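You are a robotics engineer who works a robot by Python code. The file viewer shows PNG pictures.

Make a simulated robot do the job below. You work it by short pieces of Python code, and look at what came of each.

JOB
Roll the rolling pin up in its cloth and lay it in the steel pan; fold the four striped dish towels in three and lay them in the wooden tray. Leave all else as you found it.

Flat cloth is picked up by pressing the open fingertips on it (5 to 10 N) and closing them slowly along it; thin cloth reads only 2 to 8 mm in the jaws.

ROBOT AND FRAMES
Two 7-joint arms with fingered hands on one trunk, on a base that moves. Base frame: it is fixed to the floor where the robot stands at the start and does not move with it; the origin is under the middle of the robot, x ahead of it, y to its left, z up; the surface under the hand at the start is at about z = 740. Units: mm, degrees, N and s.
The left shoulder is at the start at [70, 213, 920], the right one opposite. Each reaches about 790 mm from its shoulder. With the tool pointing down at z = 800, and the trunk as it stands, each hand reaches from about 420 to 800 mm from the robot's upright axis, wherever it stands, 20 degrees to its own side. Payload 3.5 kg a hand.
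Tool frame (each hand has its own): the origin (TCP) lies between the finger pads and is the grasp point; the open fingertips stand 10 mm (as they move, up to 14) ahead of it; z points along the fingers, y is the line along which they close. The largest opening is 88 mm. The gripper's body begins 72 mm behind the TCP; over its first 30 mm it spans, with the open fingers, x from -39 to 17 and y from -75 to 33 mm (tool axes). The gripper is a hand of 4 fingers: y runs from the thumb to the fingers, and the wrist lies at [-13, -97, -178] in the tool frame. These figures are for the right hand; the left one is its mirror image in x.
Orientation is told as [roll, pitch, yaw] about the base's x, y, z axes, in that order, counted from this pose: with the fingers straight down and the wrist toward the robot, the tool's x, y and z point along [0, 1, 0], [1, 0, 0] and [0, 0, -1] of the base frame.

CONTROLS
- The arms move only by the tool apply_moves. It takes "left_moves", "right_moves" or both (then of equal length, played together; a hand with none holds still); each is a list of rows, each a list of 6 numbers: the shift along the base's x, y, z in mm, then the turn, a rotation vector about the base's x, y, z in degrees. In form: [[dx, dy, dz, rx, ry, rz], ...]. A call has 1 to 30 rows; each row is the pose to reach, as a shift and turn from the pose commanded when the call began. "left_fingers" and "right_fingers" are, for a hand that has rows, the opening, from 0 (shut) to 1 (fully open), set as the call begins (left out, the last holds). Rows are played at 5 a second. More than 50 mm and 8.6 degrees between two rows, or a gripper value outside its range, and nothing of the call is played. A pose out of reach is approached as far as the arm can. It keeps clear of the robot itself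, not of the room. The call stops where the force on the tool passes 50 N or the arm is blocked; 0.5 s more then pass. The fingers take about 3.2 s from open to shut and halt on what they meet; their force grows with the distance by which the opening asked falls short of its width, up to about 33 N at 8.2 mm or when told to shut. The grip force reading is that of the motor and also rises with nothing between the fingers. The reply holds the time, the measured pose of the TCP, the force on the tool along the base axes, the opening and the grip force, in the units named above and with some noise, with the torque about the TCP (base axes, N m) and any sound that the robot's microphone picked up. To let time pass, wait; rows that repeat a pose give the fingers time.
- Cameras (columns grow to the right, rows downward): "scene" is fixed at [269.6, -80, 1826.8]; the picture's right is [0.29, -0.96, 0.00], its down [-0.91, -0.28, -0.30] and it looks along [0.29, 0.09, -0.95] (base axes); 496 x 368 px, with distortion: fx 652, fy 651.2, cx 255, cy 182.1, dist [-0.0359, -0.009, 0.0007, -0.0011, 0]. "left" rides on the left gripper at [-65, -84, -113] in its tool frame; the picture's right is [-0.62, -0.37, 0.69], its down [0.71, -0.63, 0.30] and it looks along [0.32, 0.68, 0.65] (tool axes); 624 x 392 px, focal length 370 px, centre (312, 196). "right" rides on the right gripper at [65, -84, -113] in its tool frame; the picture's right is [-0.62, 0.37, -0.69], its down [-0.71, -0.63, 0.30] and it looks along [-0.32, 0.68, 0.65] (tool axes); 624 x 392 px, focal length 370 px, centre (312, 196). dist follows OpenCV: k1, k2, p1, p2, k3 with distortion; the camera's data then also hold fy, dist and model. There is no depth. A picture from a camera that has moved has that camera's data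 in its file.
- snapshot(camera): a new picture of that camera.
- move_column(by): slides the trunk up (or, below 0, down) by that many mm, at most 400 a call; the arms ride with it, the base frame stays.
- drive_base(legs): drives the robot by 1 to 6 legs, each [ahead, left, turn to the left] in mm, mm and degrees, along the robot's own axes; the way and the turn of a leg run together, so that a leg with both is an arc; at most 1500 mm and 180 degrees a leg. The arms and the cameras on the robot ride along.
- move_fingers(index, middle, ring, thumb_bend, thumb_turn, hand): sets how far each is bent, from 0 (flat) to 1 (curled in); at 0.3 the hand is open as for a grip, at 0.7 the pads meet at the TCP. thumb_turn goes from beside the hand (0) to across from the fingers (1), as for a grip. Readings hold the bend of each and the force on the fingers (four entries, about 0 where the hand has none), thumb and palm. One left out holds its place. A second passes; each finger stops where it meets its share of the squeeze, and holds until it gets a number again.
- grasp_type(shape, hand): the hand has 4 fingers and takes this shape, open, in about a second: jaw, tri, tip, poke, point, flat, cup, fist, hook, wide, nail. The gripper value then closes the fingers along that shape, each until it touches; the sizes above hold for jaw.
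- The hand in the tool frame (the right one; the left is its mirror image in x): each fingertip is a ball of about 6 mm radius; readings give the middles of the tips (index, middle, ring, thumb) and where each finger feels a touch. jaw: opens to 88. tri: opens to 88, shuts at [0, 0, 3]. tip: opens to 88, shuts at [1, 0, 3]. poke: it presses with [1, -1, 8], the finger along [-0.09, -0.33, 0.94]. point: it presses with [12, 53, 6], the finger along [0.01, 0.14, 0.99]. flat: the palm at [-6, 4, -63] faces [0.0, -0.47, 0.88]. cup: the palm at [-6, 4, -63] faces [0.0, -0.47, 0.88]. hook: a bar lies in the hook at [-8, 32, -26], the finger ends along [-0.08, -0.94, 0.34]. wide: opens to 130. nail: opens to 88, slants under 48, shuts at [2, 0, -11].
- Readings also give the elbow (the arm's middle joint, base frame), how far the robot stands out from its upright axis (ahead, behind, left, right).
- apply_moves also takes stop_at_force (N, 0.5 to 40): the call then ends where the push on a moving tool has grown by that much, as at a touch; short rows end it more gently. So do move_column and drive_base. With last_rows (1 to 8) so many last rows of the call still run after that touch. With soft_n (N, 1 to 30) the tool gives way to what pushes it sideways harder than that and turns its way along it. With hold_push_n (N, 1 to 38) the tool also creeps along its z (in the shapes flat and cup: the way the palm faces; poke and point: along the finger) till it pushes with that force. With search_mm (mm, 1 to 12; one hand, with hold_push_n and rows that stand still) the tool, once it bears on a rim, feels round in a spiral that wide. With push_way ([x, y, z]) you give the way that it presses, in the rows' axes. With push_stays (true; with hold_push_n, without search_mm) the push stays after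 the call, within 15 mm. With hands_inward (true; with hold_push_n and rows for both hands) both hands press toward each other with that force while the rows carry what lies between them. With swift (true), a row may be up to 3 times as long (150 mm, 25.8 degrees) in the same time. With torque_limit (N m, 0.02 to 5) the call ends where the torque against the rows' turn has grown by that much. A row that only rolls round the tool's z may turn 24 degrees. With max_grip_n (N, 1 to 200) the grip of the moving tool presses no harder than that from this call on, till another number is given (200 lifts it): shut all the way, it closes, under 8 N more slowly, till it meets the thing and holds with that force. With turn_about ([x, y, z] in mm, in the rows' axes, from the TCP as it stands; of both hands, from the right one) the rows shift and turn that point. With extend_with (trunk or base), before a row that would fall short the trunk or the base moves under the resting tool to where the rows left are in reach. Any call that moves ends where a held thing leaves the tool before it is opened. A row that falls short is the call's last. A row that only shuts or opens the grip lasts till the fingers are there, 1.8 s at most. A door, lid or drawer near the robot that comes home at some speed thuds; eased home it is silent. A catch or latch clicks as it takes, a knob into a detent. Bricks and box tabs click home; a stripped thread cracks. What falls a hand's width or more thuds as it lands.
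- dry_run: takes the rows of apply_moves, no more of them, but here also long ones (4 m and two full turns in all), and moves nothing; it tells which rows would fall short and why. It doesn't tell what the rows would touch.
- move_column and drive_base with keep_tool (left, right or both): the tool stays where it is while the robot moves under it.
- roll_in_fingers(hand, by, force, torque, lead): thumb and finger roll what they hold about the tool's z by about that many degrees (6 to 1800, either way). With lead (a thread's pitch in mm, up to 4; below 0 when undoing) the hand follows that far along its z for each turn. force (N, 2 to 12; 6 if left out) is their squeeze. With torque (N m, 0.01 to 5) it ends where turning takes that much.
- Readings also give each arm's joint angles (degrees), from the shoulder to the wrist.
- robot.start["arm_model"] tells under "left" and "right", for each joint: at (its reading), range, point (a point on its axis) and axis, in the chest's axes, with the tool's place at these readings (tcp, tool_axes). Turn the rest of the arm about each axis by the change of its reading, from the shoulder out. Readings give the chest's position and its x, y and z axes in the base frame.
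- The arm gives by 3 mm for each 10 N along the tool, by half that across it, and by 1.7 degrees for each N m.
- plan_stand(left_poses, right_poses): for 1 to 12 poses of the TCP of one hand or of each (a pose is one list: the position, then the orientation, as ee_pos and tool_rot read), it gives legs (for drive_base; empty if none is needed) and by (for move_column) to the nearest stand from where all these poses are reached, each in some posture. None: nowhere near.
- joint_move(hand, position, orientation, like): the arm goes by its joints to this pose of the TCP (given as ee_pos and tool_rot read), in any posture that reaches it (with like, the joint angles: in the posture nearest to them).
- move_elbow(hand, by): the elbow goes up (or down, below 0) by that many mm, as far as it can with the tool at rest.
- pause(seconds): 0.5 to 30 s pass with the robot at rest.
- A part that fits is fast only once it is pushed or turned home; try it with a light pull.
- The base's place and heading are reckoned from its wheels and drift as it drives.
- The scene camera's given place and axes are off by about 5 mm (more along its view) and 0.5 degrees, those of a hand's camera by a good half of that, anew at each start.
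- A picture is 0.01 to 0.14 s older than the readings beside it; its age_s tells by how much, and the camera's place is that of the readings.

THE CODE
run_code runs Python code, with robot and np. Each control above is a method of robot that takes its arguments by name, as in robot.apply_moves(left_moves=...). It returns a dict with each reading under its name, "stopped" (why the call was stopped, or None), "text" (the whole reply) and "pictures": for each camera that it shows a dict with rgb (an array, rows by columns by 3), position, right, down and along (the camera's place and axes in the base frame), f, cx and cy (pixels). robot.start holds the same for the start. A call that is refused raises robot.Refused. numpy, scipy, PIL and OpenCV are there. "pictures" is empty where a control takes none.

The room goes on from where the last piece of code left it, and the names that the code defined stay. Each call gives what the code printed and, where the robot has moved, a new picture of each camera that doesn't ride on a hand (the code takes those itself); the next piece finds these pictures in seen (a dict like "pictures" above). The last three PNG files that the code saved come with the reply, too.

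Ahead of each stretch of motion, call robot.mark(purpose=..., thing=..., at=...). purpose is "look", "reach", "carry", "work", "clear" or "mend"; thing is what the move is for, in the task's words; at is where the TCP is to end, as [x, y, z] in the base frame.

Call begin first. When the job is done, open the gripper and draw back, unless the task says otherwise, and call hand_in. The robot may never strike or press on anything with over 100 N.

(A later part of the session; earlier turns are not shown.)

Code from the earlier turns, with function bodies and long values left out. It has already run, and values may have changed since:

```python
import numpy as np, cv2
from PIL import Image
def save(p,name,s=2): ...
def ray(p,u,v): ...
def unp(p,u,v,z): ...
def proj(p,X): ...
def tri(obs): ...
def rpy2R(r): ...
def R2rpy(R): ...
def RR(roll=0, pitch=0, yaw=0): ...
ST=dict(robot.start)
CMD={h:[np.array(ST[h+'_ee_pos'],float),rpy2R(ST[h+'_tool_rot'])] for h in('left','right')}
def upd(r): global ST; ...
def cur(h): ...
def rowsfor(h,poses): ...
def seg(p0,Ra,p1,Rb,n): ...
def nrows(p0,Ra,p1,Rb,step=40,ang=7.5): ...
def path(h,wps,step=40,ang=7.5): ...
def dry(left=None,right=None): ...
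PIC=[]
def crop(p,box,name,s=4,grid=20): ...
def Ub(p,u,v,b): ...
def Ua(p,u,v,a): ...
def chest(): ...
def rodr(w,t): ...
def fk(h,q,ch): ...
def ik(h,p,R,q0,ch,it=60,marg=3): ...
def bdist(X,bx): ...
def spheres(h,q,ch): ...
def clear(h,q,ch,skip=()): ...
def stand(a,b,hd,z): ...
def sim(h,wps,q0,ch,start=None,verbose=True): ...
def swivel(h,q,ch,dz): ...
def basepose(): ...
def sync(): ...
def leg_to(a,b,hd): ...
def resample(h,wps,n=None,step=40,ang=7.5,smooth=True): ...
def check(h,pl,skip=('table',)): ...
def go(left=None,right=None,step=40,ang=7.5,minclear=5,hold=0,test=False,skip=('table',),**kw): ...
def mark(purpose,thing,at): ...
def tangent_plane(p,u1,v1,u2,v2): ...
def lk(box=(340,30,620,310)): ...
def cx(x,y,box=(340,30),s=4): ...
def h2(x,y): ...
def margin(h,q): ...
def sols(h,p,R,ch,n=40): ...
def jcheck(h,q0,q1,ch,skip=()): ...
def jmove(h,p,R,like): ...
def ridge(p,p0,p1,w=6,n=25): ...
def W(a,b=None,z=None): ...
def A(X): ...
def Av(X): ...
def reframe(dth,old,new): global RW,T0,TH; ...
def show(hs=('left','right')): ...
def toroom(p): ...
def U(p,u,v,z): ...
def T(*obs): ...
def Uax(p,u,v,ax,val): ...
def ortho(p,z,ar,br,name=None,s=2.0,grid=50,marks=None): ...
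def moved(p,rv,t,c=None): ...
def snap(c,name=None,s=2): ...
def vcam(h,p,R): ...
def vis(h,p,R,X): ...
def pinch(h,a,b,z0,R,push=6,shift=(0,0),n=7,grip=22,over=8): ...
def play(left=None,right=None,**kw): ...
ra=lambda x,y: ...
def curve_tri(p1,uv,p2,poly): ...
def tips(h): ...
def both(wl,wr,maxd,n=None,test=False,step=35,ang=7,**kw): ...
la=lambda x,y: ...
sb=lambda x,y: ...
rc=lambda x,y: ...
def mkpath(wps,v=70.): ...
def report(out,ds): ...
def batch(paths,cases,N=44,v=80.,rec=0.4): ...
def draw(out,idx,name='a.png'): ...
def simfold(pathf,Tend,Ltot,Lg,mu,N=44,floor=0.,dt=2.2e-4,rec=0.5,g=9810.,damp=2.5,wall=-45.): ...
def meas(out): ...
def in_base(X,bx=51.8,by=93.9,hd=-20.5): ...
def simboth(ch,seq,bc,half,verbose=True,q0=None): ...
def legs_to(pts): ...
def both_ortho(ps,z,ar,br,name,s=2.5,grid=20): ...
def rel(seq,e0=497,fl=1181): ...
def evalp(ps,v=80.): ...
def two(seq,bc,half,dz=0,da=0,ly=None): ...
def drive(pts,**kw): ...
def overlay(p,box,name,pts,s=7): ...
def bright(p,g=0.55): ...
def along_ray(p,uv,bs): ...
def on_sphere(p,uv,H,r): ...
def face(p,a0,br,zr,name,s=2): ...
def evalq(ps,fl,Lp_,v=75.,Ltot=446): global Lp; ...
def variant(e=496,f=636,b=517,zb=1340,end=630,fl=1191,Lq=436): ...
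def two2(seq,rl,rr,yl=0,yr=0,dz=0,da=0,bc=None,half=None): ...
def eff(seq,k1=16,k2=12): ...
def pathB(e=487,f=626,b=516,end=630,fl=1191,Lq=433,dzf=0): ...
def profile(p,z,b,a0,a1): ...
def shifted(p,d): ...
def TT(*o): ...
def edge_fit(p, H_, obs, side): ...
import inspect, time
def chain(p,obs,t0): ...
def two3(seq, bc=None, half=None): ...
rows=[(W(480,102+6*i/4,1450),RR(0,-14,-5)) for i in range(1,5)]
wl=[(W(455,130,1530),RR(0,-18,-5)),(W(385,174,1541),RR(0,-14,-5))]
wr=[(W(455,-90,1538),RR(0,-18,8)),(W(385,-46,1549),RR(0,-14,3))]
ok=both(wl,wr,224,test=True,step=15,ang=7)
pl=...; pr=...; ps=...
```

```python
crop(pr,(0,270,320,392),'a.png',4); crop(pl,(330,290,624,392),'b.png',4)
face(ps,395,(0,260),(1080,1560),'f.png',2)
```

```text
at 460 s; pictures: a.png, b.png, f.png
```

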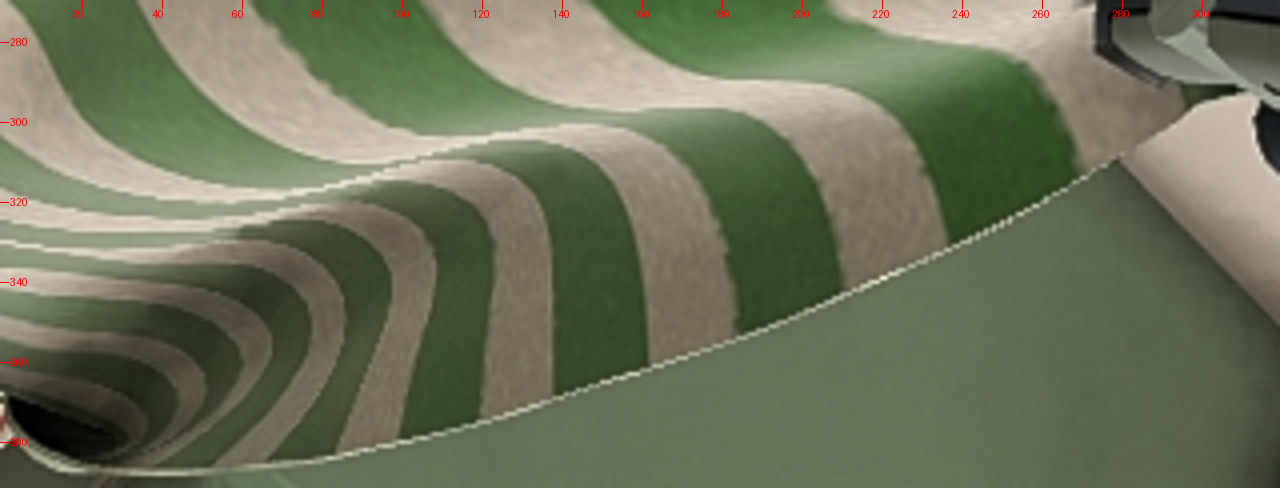

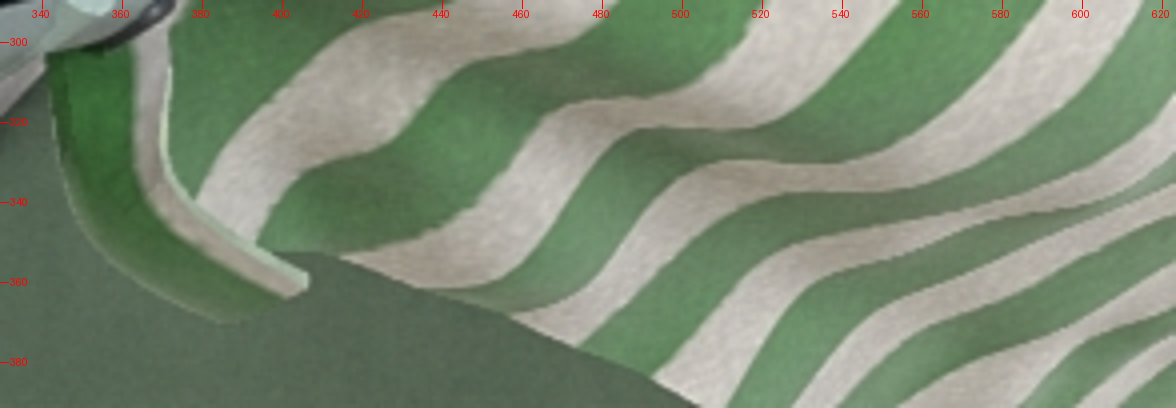

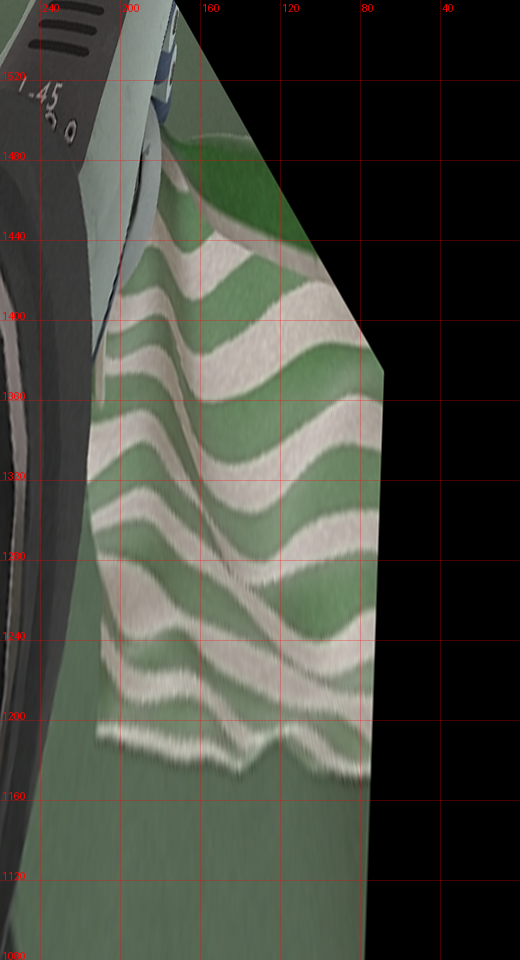

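```python
mg=[25.5,44.5,66,85,106.5,125.5,147,166,187.5,206.5,228,247,268.5,287.5]
oR=list(zip([(296.5,297),(269.5,313.5),(236,331.5),(210.5,342),(184,353.5),(162,361.5),(137.5,369),(119.5,375),(99.5,380),(83,383.5),(66,386),(53,387),(42,387.5),(34,387.5)],mg))
for t0 in (150,155,160):
    c=chain(pr,oR,t0); print('R',t0,[(int(x[0]),int(x[1]),int(x[2]+o[1])) for x,o in zip(c[::2],oR[::2])])
oL=list(zip([(394,352),(414,354),(435,362),(456,368),(474,376),(494,385)],[85,106.5,125.5,147,166,187.5]))
for t0 in (170,180,190,200):
    c=chain(pl,oL,t0); print('L',t0,[(int(x[0]),int(x[1]),int(x[2]+o[1])) for x,o in zip(c,oL)])
print(np.linalg.norm(pr['position']-A(cur('right')[0])))
for z in (1176,1130): print(z,U(ps,340,246,z),U(ps,370,305,z),U(ps,403,367,z))
```

```text
R 150 [(371, -52, 1576), (371, -57, 1576), (372, -57, 1576), (373, -55, 1576), (374, -53, 1576), (376, -48, 1577), (381, -44, 1577)]
R 155 [(374, -54, 1573), (374, -58, 1573), (374, -59, 1573), (374, -56, 1573), (375, -54, 1573), (377, -49, 1574), (382, -45, 1574)]
R 160 [(378, -57, 1570), (376, -60, 1570), (376, -60, 1570), (375, -57, 1570), (376, -54, 1570), (378, -50, 1571), (383, -45, 1571)]
L 170 [(362, 187, 1589), (368, 189, 1591), (370, 190, 1591), (373, 191, 1591), (374, 192, 1591), (373, 192, 1591)]
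L 180 [(367, 191, 1582), (373, 192, 1583), (375, 193, 1583), (377, 193, 1583), (377, 194, 1583), (377, 195, 1583)]
L 190 [(373, 195, 1575), (378, 196, 1575), (379, 196, 1575), (381, 196, 1575), (381, 197, 1576), (380, 197, 1576)]
L 200 [(378, 198, 1567), (383, 199, 1568), (384, 200, 1568), (385, 199, 1568), (385, 200, 1568), (384, 200, 1568)]
155.88925556304378
1176 [ 400.2  213.5 1176. ] [ 391.1  148.6 1176. ] [ 383.2   83.  1176. ]
1130 [ 410.8  218.2 1130. ] [ 401.   148.7 1130. ] [ 392.5   78.5 1130. ]
at 460 s; pictures: none, as the robot has not moved
```

```python
for X in ((385,-59,1300),(385,-59,1200),(385,-59,1127),(410,-59,1127),(385,-30,1127),(410,-30,1127),(430,-30,1127),(410,0,1127),(434,-30,1174),(434,-60,1174),(434,-100,1174)): print(X,np.round(proj(pr,[X])[0]))
for uv,m in (((24,387),310),((14,385),335),((6,380),365),((1,372),400)):
    print(uv,np.round(U(pr,*uv,1573-m)))
crop(dict(pr,rgb=(255*(pr['rgb']/255.)**.6).astype(np.uint8)),(0,320,110,392),'a.png',10); crop(ps,(320,190,496,368),'b.png',6)
```

```text
(385, -59, 1300) [ 56. 397.]
(385, -59, 1200) [  6. 419.]
(385, -59, 1127) [-22. 431.]
(410, -59, 1127) [  2. 406.]
(385, -30, 1127) [-49. 414.]
(410, -30, 1127) [-23. 389.]
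(430, -30, 1127) [ -4. 371.]
(410, 0, 1127) [-49. 371.]
(434, -30, 1174) [ 17. 357.]
(434, -60, 1174) [ 42. 375.]
(434, -100, 1174) [ 73. 398.]
(24, 387) [ 390.  -42. 1263.]
(14, 385) [ 395.  -39. 1238.]
(6, 380) [ 404.  -34. 1208.]
(1, 372) [ 417.  -30. 1173.]
at 460 s; pictures: a.png, b.png
```

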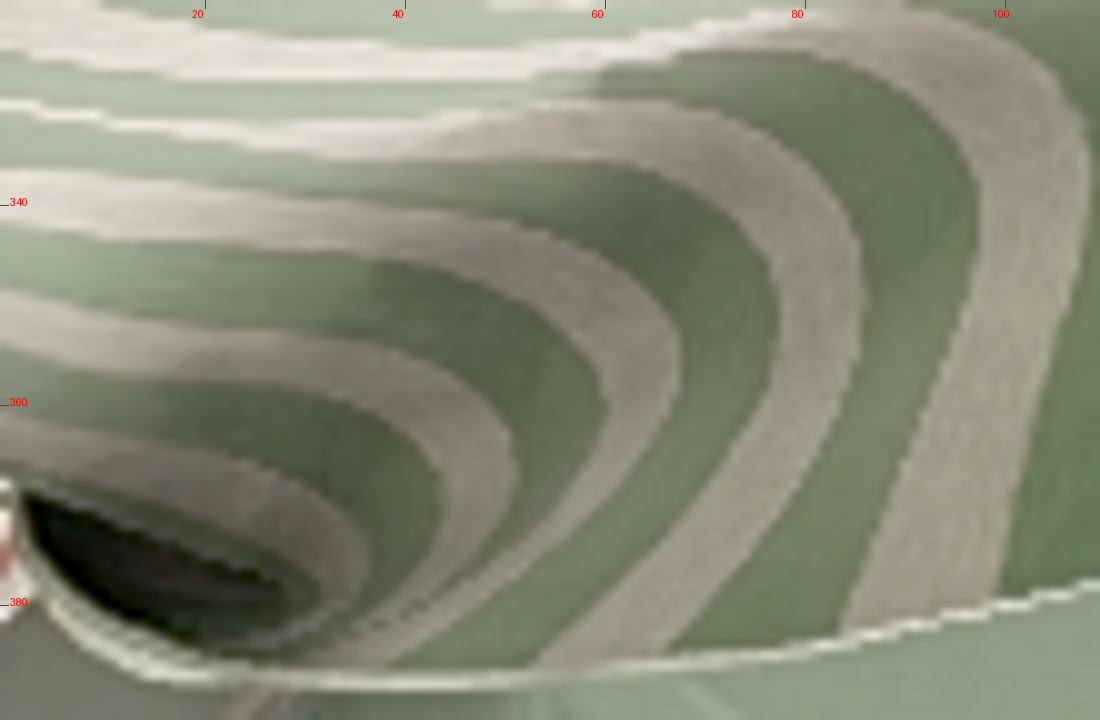

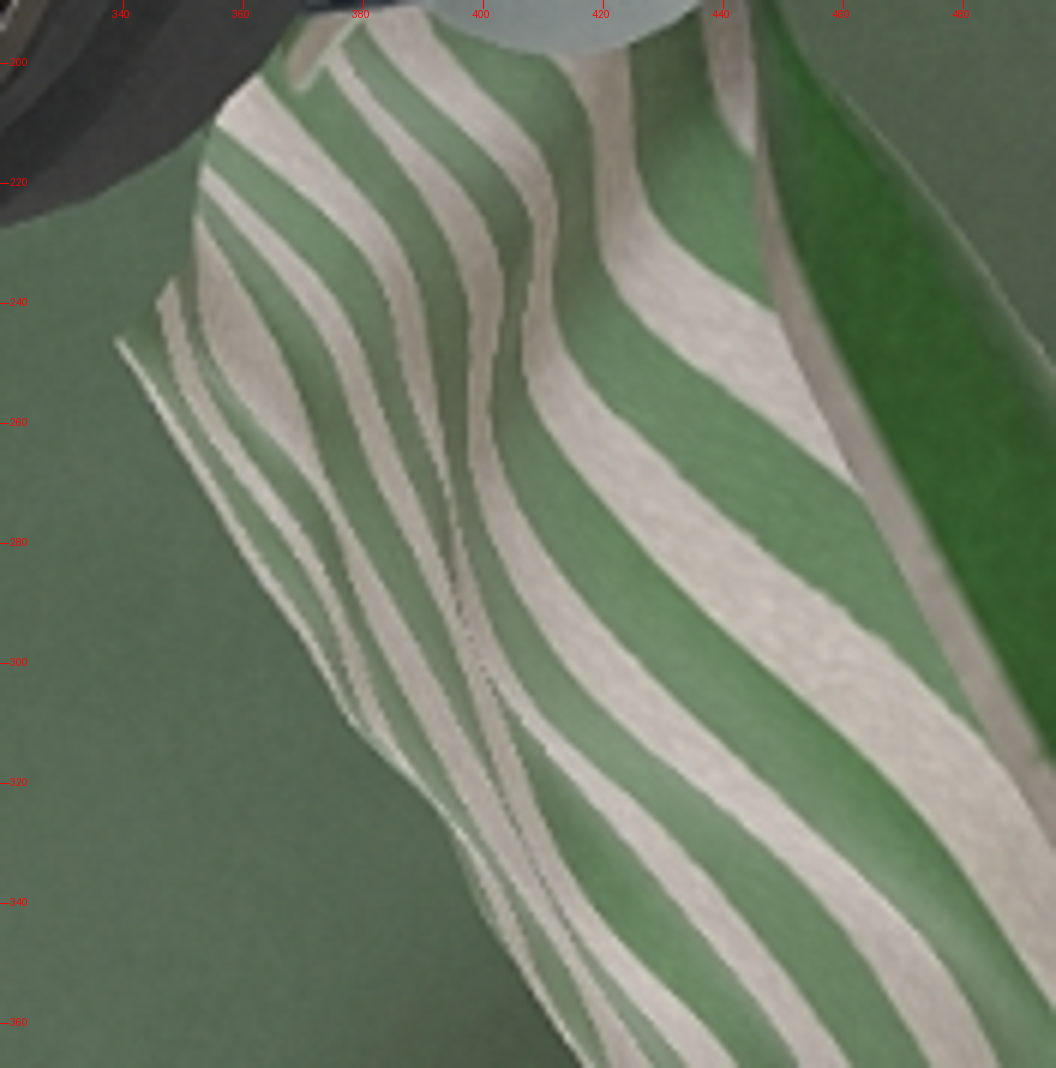

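```python
mark('carry','green dish towel',(365,-180,1545))
r=drive([(-128,-200,0)])
time.sleep(2.5)
pl=snap('left','l.png'); pr=snap('right','r.png')
```

```text
t 462.2 stop  base [-132.6 -199.3   -0.4] chest z 1271.4
  left [ 360.8  -75.2 1541.8] rpy [  0.2 -13.8  -5.1] F [-0.1  0.1 -0.5] w 0.0 gf 22.2 elb [  11.   23. 1559.] q [170.   7.  45.  58.  67. -48. -43.]
  right [ 360.6 -296.2 1550.8] rpy [  0.  -13.9   3. ] F [ 0.   0.4 -0.6] w 0.0 gf 22.0 elb [  10. -386. 1557.] q [170.  -3.  39.  52.  62. -56. -36.]
pic 226 left at [ 247.3 -128.7 1631.9]
pic 227 right at [ 248.1 -234.8 1640.7]
at 465 s; pictures: scene, l.png, r.png
```

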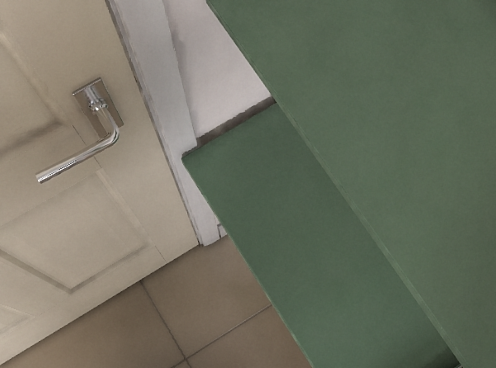

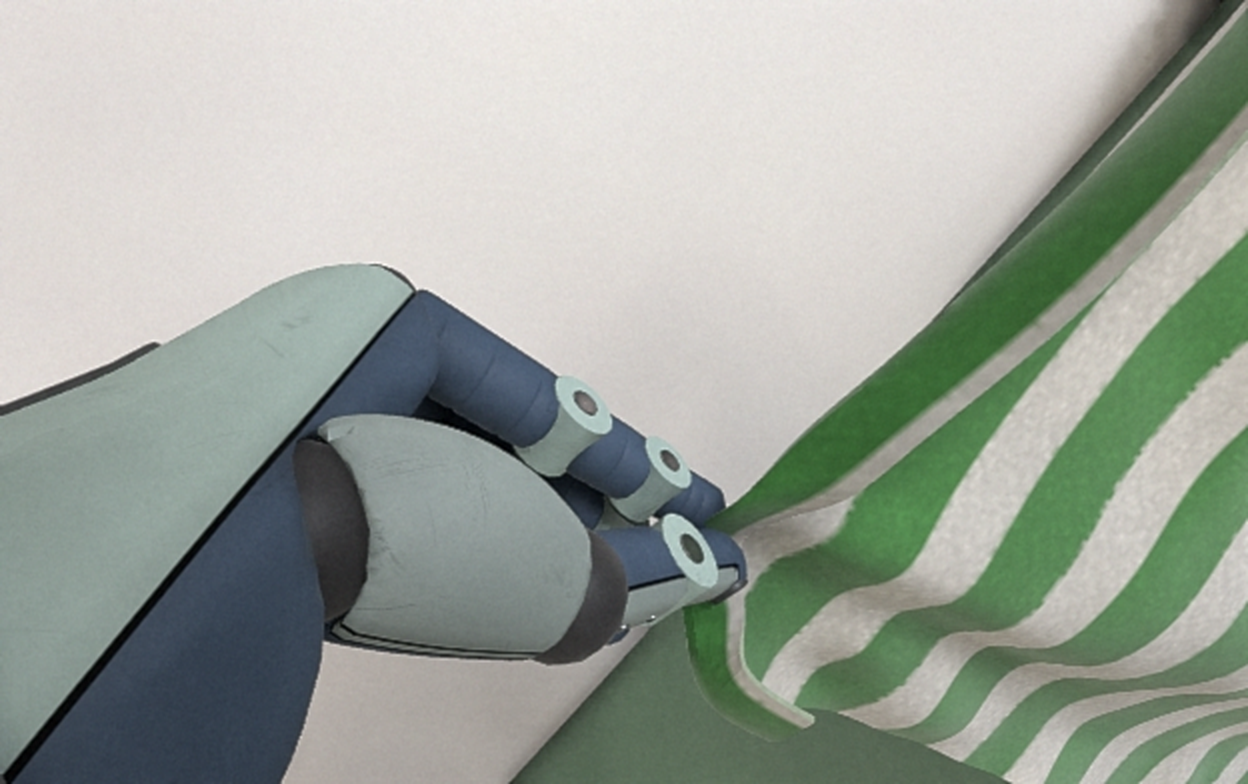

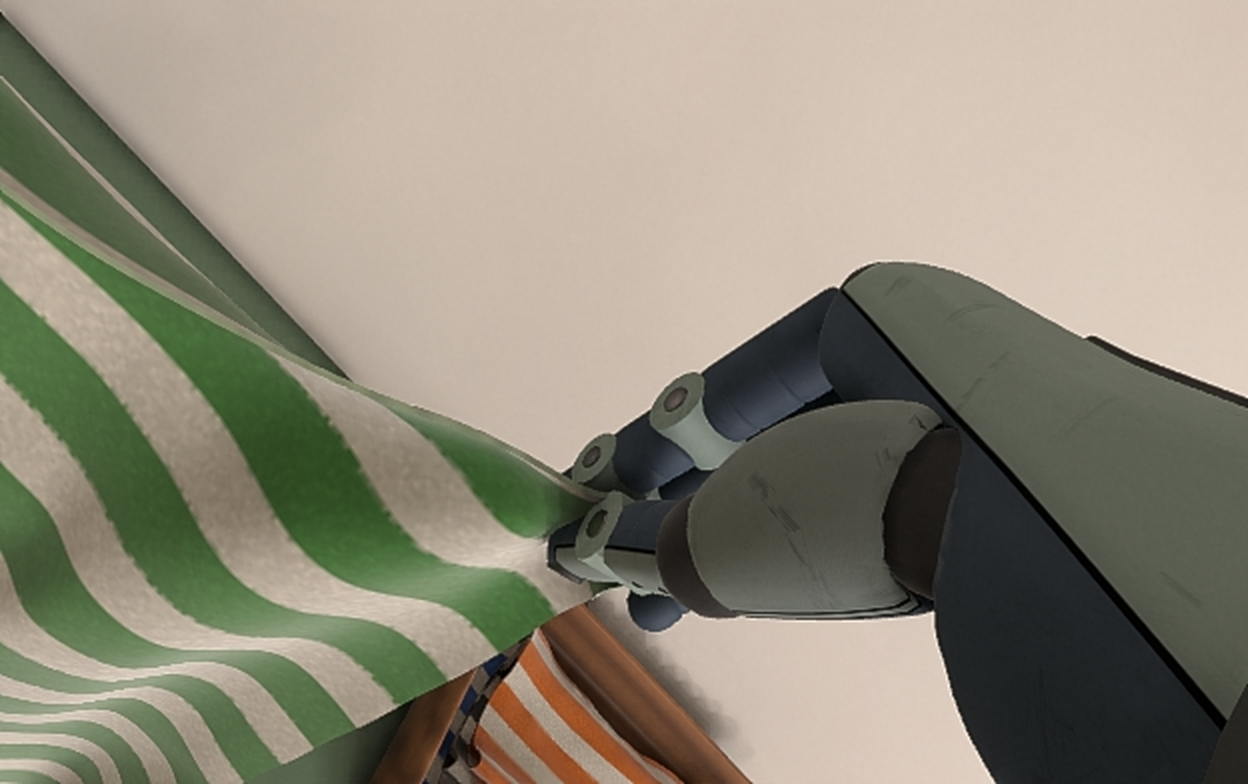

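```python
oR=list(zip([(296,297),(277,307),(249,326),(223.5,340.5),(198.5,353),(178,364),(157,374),(140,381.5),(121,390.5)],mg))
for t0 in (150,155,160):
    c=chain(pr,oR,t0); print('R',t0,[(int(x[0]),int(x[1]),int(x[2]+o[1])) for x,o in zip(c[::2],oR[::2])])
crop(pl,(330,290,624,392),'b.png',4)
oL=list(zip([(397,353),(421,357),(443,365),(465,373),(482,381),(502,391)],[85,106.5,125.5,147,166,187.5]))
for t0 in (180,190,200,210):
    c=chain(pl,oL,t0); print('L',t0,[(int(x[0]),int(x[1]),int(x[2]+o[1])) for x,o in zip(c,oL)])
print(tips('left'))
overlay(pr,(180,270,400,392),'a.png',[((670,-458.5,1234),'red'),((456,-458.5,1234),'red')],5)
```

```text
R 150 [(347, -301, 1575), (354, -309, 1577), (353, -312, 1578), (353, -314, 1578), (352, -316, 1578)]
R 155 [(351, -303, 1572), (356, -311, 1574), (355, -313, 1574), (354, -316, 1574), (353, -317, 1574)]
R 160 [(354, -305, 1569), (359, -313, 1571), (357, -315, 1571), (356, -317, 1571), (355, -318, 1571)]
L 180 [(342, -57, 1581), (347, -57, 1582), (348, -56, 1582), (349, -56, 1582), (350, -55, 1582), (349, -54, 1582)]
L 190 [(348, -54, 1574), (352, -53, 1574), (352, -53, 1574), (353, -53, 1574), (353, -52, 1574), (352, -51, 1574)]
L 200 [(353, -50, 1566), (356, -50, 1567), (357, -50, 1567), (357, -50, 1567), (357, -49, 1567), (355, -49, 1567)]
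L 210 [(358, -46, 1559), (361, -46, 1559), (361, -47, 1559), (361, -47, 1559), (360, -47, 1559), (358, -47, 1559)]
[[ 364.3  -81.6 1538.2]
 [ 359.7  -65.4 1539.2]
 [ 360.   -51.6 1541.9]
 [ 354.   -76.4 1536. ]]
at 465 s; pictures: b.png, a.png
```

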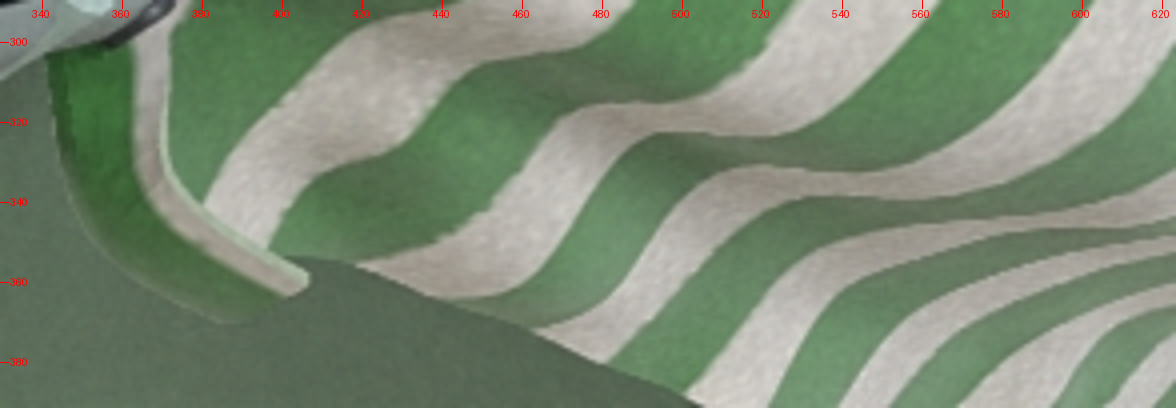

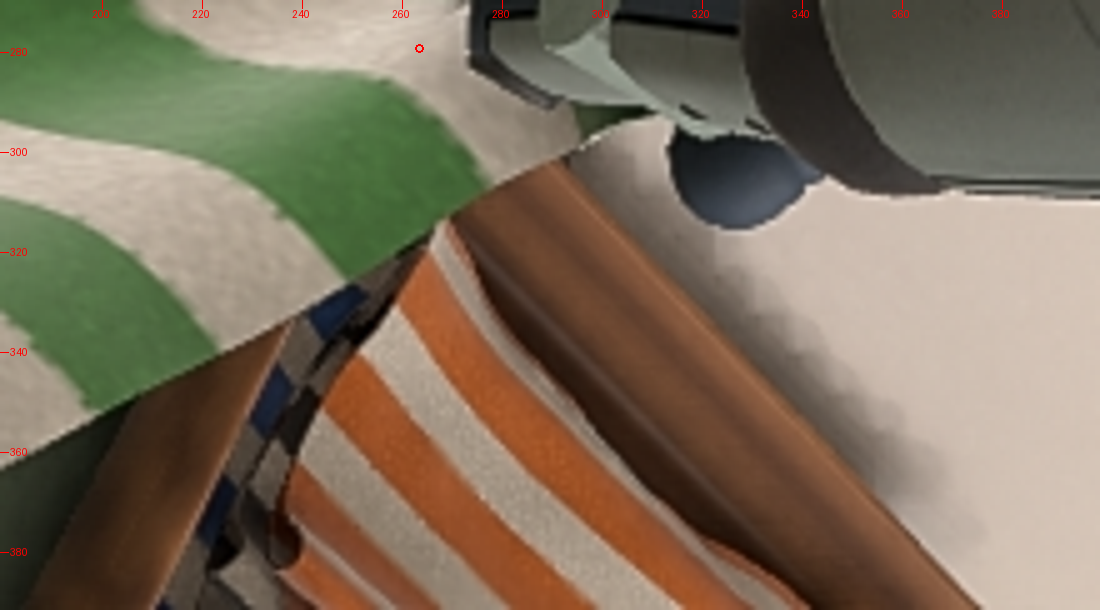

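```python
mark('carry','green dish towel',(405,-647,1545))
r=drive([(-118,-420,0),(-88,-664,0)])
time.sleep(2)
pl=snap('left',False); pr=snap('right','r.png')
overlay(pr,(200,250,480,392),'a.png',[((679,-811,1234),'red'),((648,-784,1211),'lime')],4)
grn=[(506,1651,-52),(505,1631,-50),(578,1586,-48),(645,1525,-47),(650,1487,-38),(590,1433,-16),(538,1391,-3),(516,1353,-4),(536,1322,-8),(570,1288,-9),(596,1264,-8),(612,1251,-6)]
_=evalq([eff(grn)],1214,420)
```

```text
t 469.2 stop  base [ -86.9 -658.4   -0.2] chest z 1271.3
  left [ 405.6 -532.6 1542. ] rpy [  0.3 -13.8  -5.2] F [-0.4 -0.2 -0.6] w 0.0 gf 21.9 elb [  55. -432. 1559.] q [170.   7.  45.  58.  67. -48. -43.]
  right [ 405.6 -753.5 1550.5] rpy [  0.1 -13.9   2.9] F [-0.4  0.2 -0.7] w 0.0 gf 21.8 elb [  54. -841. 1557.] q [170.  -3.  39.  52.  62. -56. -36.]
pic 228 left at [ 291.8 -583.6 1631.8]
pic 229 right at [ 292.3 -689.7 1640.9]
0 E [516. 514. 513. 515. 523. 513.] F1 [661. 658. 654. 661. 662. 662.] F2 [519. 519. 517. 519. 518. 518.] s1 [153. 153. 143. 153. 143. 153.] s2 [305. 296. 296. 305. 296. 305.] h [15. 19. 21. 18. 17. 18.]
at 472 s; pictures: scene, r.png, a.png
```

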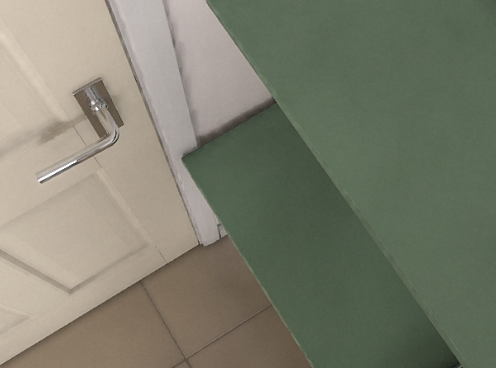

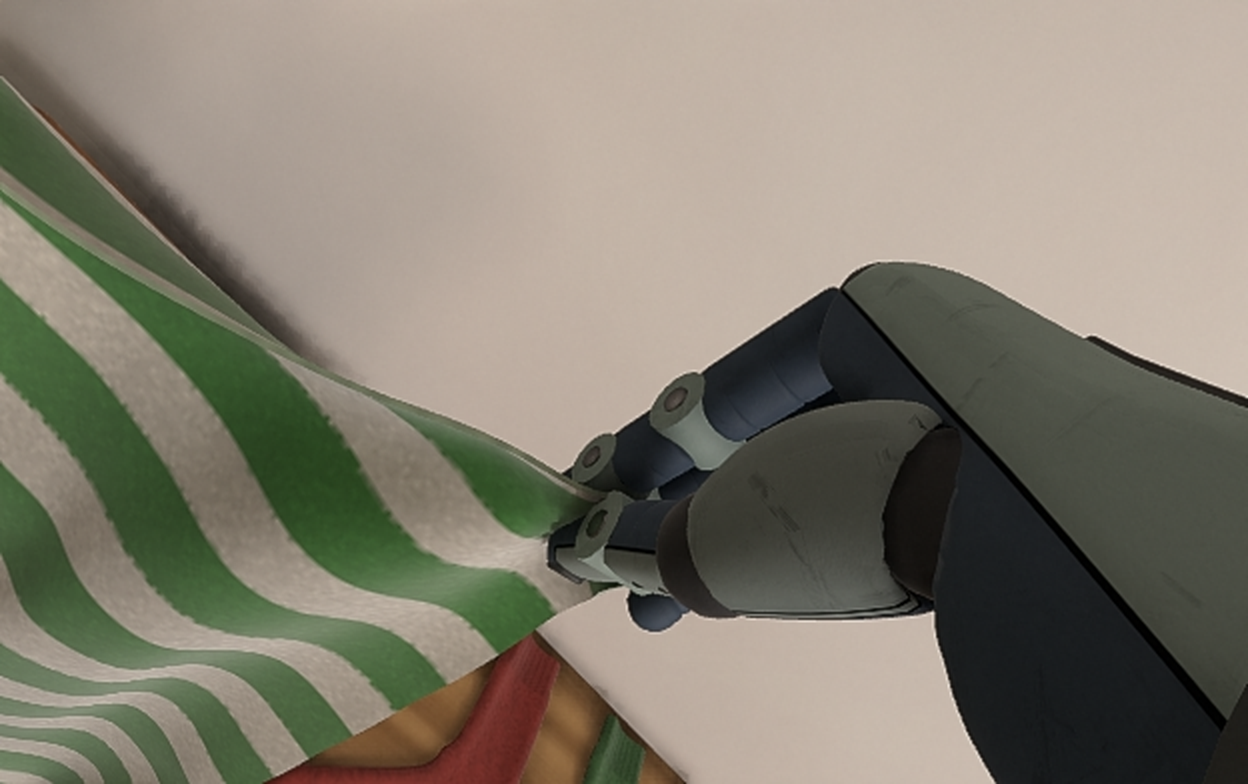

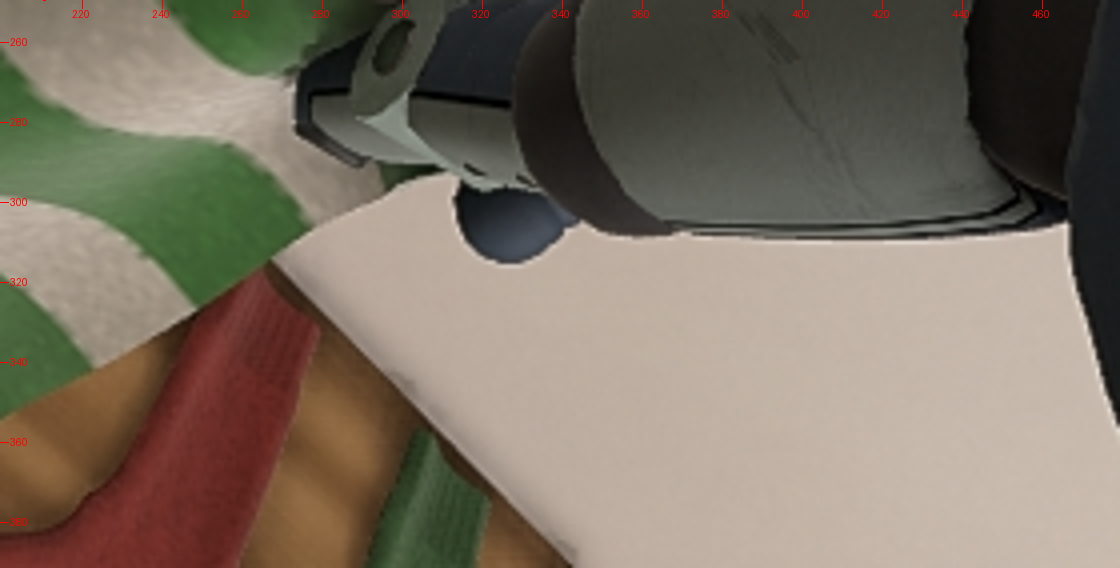

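```python
p0=PIC[191]
for n,a_,b_ in (('red R',(438.5,103.5),(279.3,331)),('green L',(481,92),(306,357.5)),('green R',(513.5,83),(321.7,374)),('red L',(395.5,113),(265.5,316))):
    print(n,[(z,np.round(U(p0,*a_,z)-U(pr,*b_,z))[:2].tolist()) for z in (1174,1182,1190)],np.round(U(p0,*a_,1182)))
print('wall',U(p0,260,140.5,1174),U(p0,620,46,1174),U(pr,268,315,1174),U(pr,342,390,1174))
p1=PIC[227]; print('from last stop',U(p1,268.5,314,1211),U(p1,237,382,1222))
```

```text
red R [(1174, [4.0, 4.0]), (1182, [7.0, 10.0]), (1190, [9.0, 15.0])] [  715. -1007.  1182.]
green L [(1174, [4.0, 14.0]), (1182, [6.0, 21.0]), (1190, [8.0, 28.0])] [  715. -1073.  1182.]
green R [(1174, [6.0, 3.0]), (1182, [8.0, 11.0]), (1190, [10.0, 19.0])] [  715. -1131.  1182.]
red L [(1174, [5.0, 22.0]), (1182, [7.0, 25.0]), (1190, [9.0, 29.0])] [ 717. -953. 1182.]
wall [ 729.2 -826.  1174. ] [  735.8 -1448.   1174. ] [ 723.  -987.1 1174. ] [  722.7 -1213.7  1174. ]
from last stop [ 646.7 -508.3 1211. ] [ 514.5 -496.8 1222. ]
at 472 s; pictures: none, as the robot has not moved
```

```python
BC,HALF=-651,110.5
s1=[(a,z,p,0,0,0,-4.5,-11,3) for a,z,p in [(403,1606,-33),(405,1680,-49),(432,1702,-53),(470,1702,-55),(502,1690,-55),(507,1666,-53)]]
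wl,wr=two3(s1)
ok=both(wl,wr,224,test=True,step=15)
if ok:
    mark('carry','green dish towel',(507,-651,1666))
    r=both(wl,wr,224,step=15); show()
    time.sleep(2.0)
    pl=snap('left','l.png'); pr=snap('right','r.png')
```

```text
18 rows, dist 221 221 (np.float64(0.2946399641565321), (249, 'bwall', 'palm'), array([155.,  18.,  72.,  53.,  49.,  -4., -53.])) (np.float64(0.2866978516767382), (252, 'bwall', 'palm'), array([155.,   6.,  71.,  41.,  55.,  -2., -51.])) every row is in reach
t 476.9 stop  base [ -86.9 -658.3   -0.2] chest z 1271.1
  left [ 507.  -536.8 1660.2] rpy [ -0.1 -53.  -11.1] F [-0.1  0.  -0.5] w 0.0 gf 21.6 elb [ 110. -380. 1531.] q [156.  18.  71.  54.  49.  -5. -52.]
  right [ 508.8 -757.5 1669.4] rpy [ -0.4 -52.8   3.5] F [ 0.4  0.7 -0.2] w 0.0 gf 22.0 elb [ 104. -877. 1541.] q [158.   6.  62.  44.  51.  -7. -45.]
pic 230 left at [ 357.2 -573.5 1661.9]
pic 231 right at [ 362.9 -700.5 1671.2]
at 478 s; pictures: scene, l.png, r.png
```

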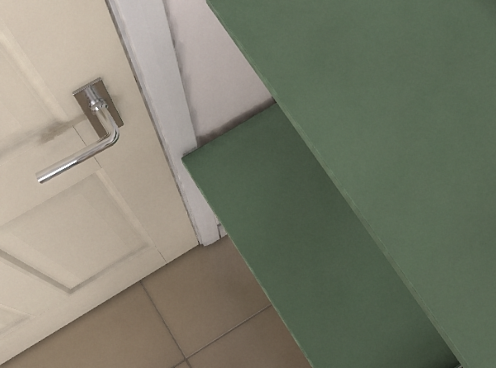

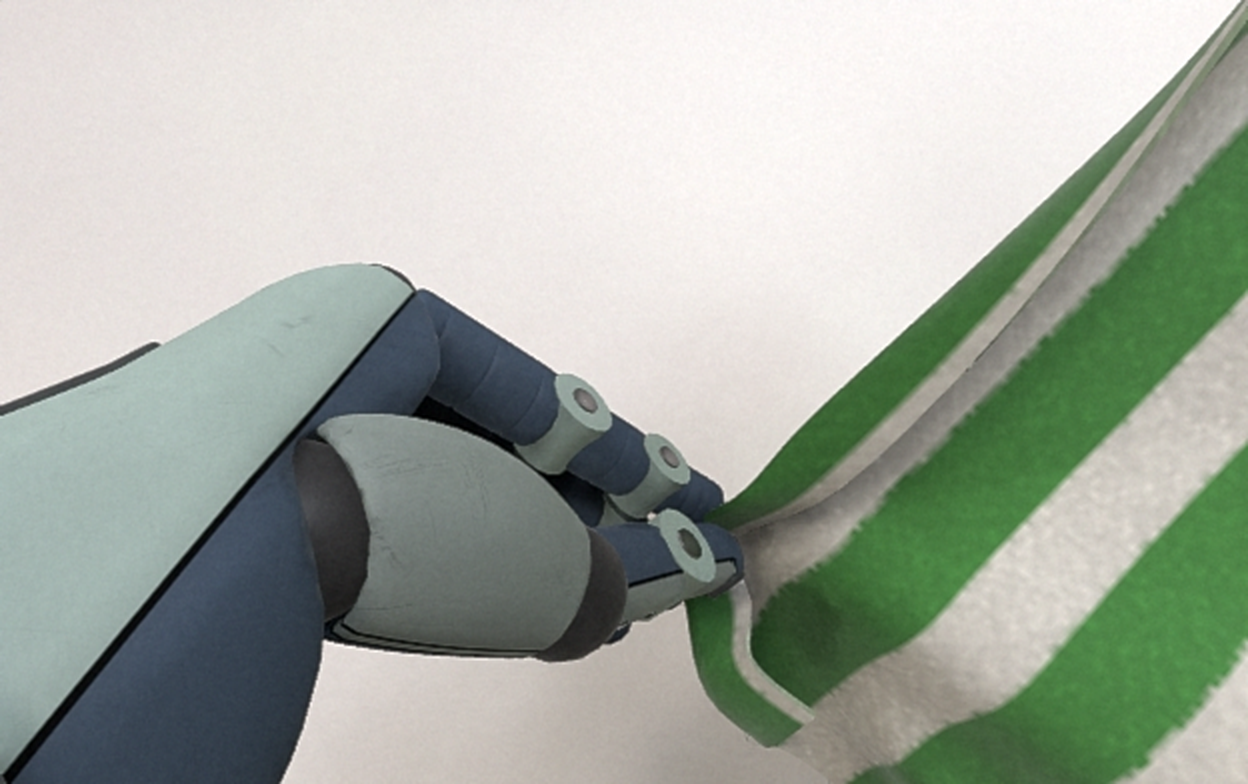

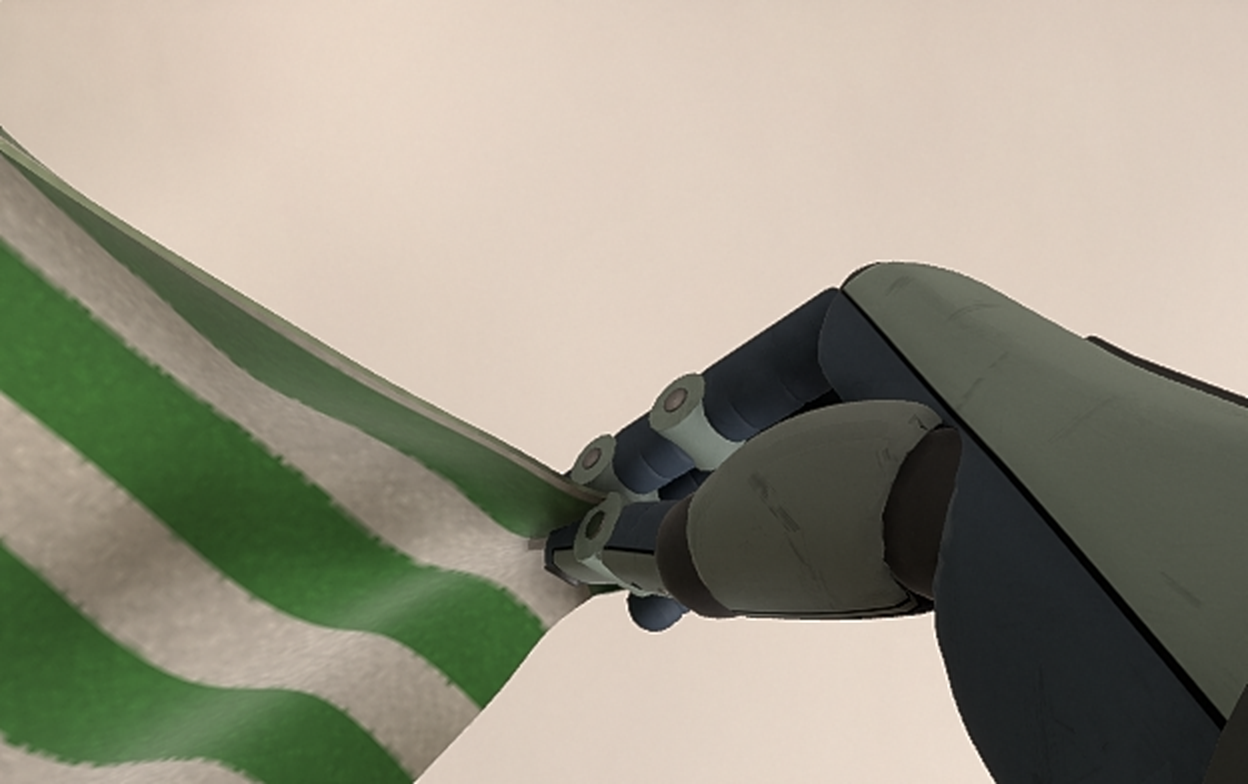

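```python
oR=list(zip([(295,299),(272,316),(241,355),(207,390)],mg))
for t0 in (148,152,156,160):
    c=chain(pr,oR,t0); print('R',t0,[(int(x[0]),int(x[1]),int(x[2]+o[1])) for x,o in zip(c,oR)])
print(A(CMD['left'][0]),A(CMD['right'][0]))
p2=snap('right',False); print(np.abs(p2['rgb'].astype(float)-pr['rgb']).mean())
```

```text
R 148 [(496, -763, 1686), (509, -768, 1693), (513, -772, 1693), (513, -772, 1693)]
R 152 [(499, -765, 1686), (513, -769, 1692), (515, -773, 1693), (514, -773, 1693)]
R 156 [(503, -767, 1686), (516, -771, 1692), (518, -774, 1692), (516, -774, 1692)]
R 160 [(507, -769, 1685), (520, -773, 1691), (520, -776, 1691), (517, -774, 1692)]
[ 507.  -536.8 1660.2] [ 508.8 -757.5 1669.4]
pic 232 right at [ 362.9 -700.5 1671.2]
13.404549319727892
at 478 s; pictures: none, as the robot has not moved
```

```python
ims=[pr,p2]+[snap('right',False) for _ in range(3)]
for p in ims:
    g=p['rgb'].astype(float); row=g[370,150:260,:].sum(1); print(round(g[:100,300:].mean(),1), 150+np.argmax(np.abs(np.diff(row))), np.argmax(np.diff(g[40:140,20,:].sum(1))<-60))
Image.fromarray(np.hstack([pr['rgb'],p2['rgb']])).save('a.png')
```

```text
pic 233 right at [ 362.9 -700.5 1671.2]
pic 234 right at [ 362.9 -700.5 1671.2]
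pic 235 right at [ 362.9 -700.5 1671.2]
205.8 226 40
224.4 226 40
206.2 226 40
194.5 226 40
198.9 226 40
at 478 s; pictures: a.png
```

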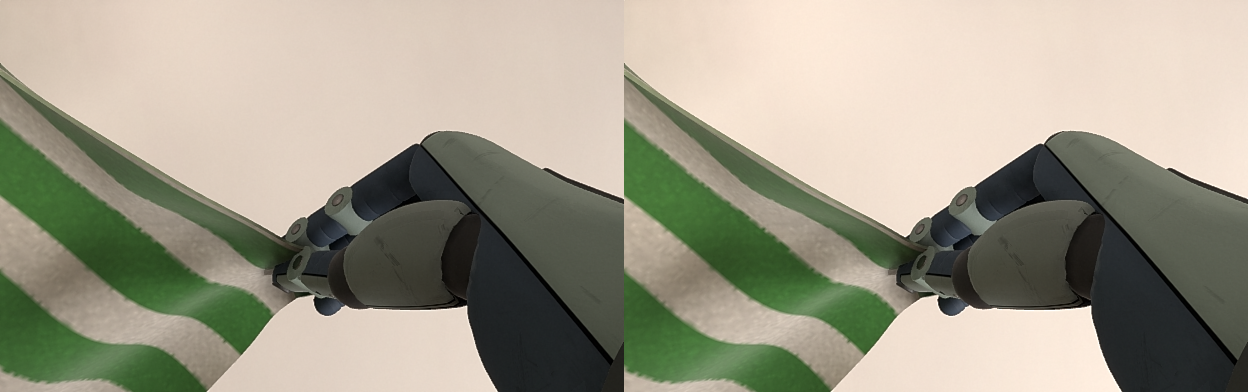

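```python
sq=[(a,z,p,0,0,0,-4.5,-11,3) for a,z,p in [(503,1653,-52),(502,1633,-50),(575,1588,-48),(641,1527,-47),(646,1489,-38),(586,1435,-16),(534,1392,-3)]]
wl,wr=two3(sq)
ok=both(wl,wr,224,test=True,step=15)
if ok:
    mark('work','green dish towel',(534,-651,1392))
    r=both(wl,wr,224,step=15); show()
    time.sleep(0.7)
    pl=snap('left','l.png'); pr=snap('right','r.png'); both_ortho([pl,pr],1220,(450,690),(-830,-440),'o.png',2.5)
```

```text
27 rows, dist 221 221 (np.float64(0.27933228308555685), (101, 'bwall', 'palm'), array([139.,   3.,  54.,  38.,  70., -39., -59.])) (np.float64(0.2746413256658794), (103, 'bwall', 'palm'), array([140.,  -6.,  42.,  32.,  66., -47., -48.])) every row is in reach
t 484.7 stop  base [ -86.9 -658.3   -0.2] chest z 1272.0
  left [ 533.9 -540.9 1388.1] rpy [ -0.1  -3.2 -11.1] F [ 0.   0.3 -0.4] w 0.0 gf 22.2 elb [ 187. -446. 1488.] q [140.   5.  56.  41.  69. -37. -57.]
  right [ 533.1 -761.6 1396.7] rpy [-0.2 -3.3  2.9] F [-0.2 -0.4 -0.2] w 0.0 gf 22.1 elb [ 182. -832. 1487.] q [141.  -4.  46.  36.  68. -44. -48.]
pic 236 left at [ 433.9 -587.3 1496.9]
pic 237 right at [ 439.3 -700.8 1504.8]
at 485 s; pictures: scene, l.png, r.png, o.png
```

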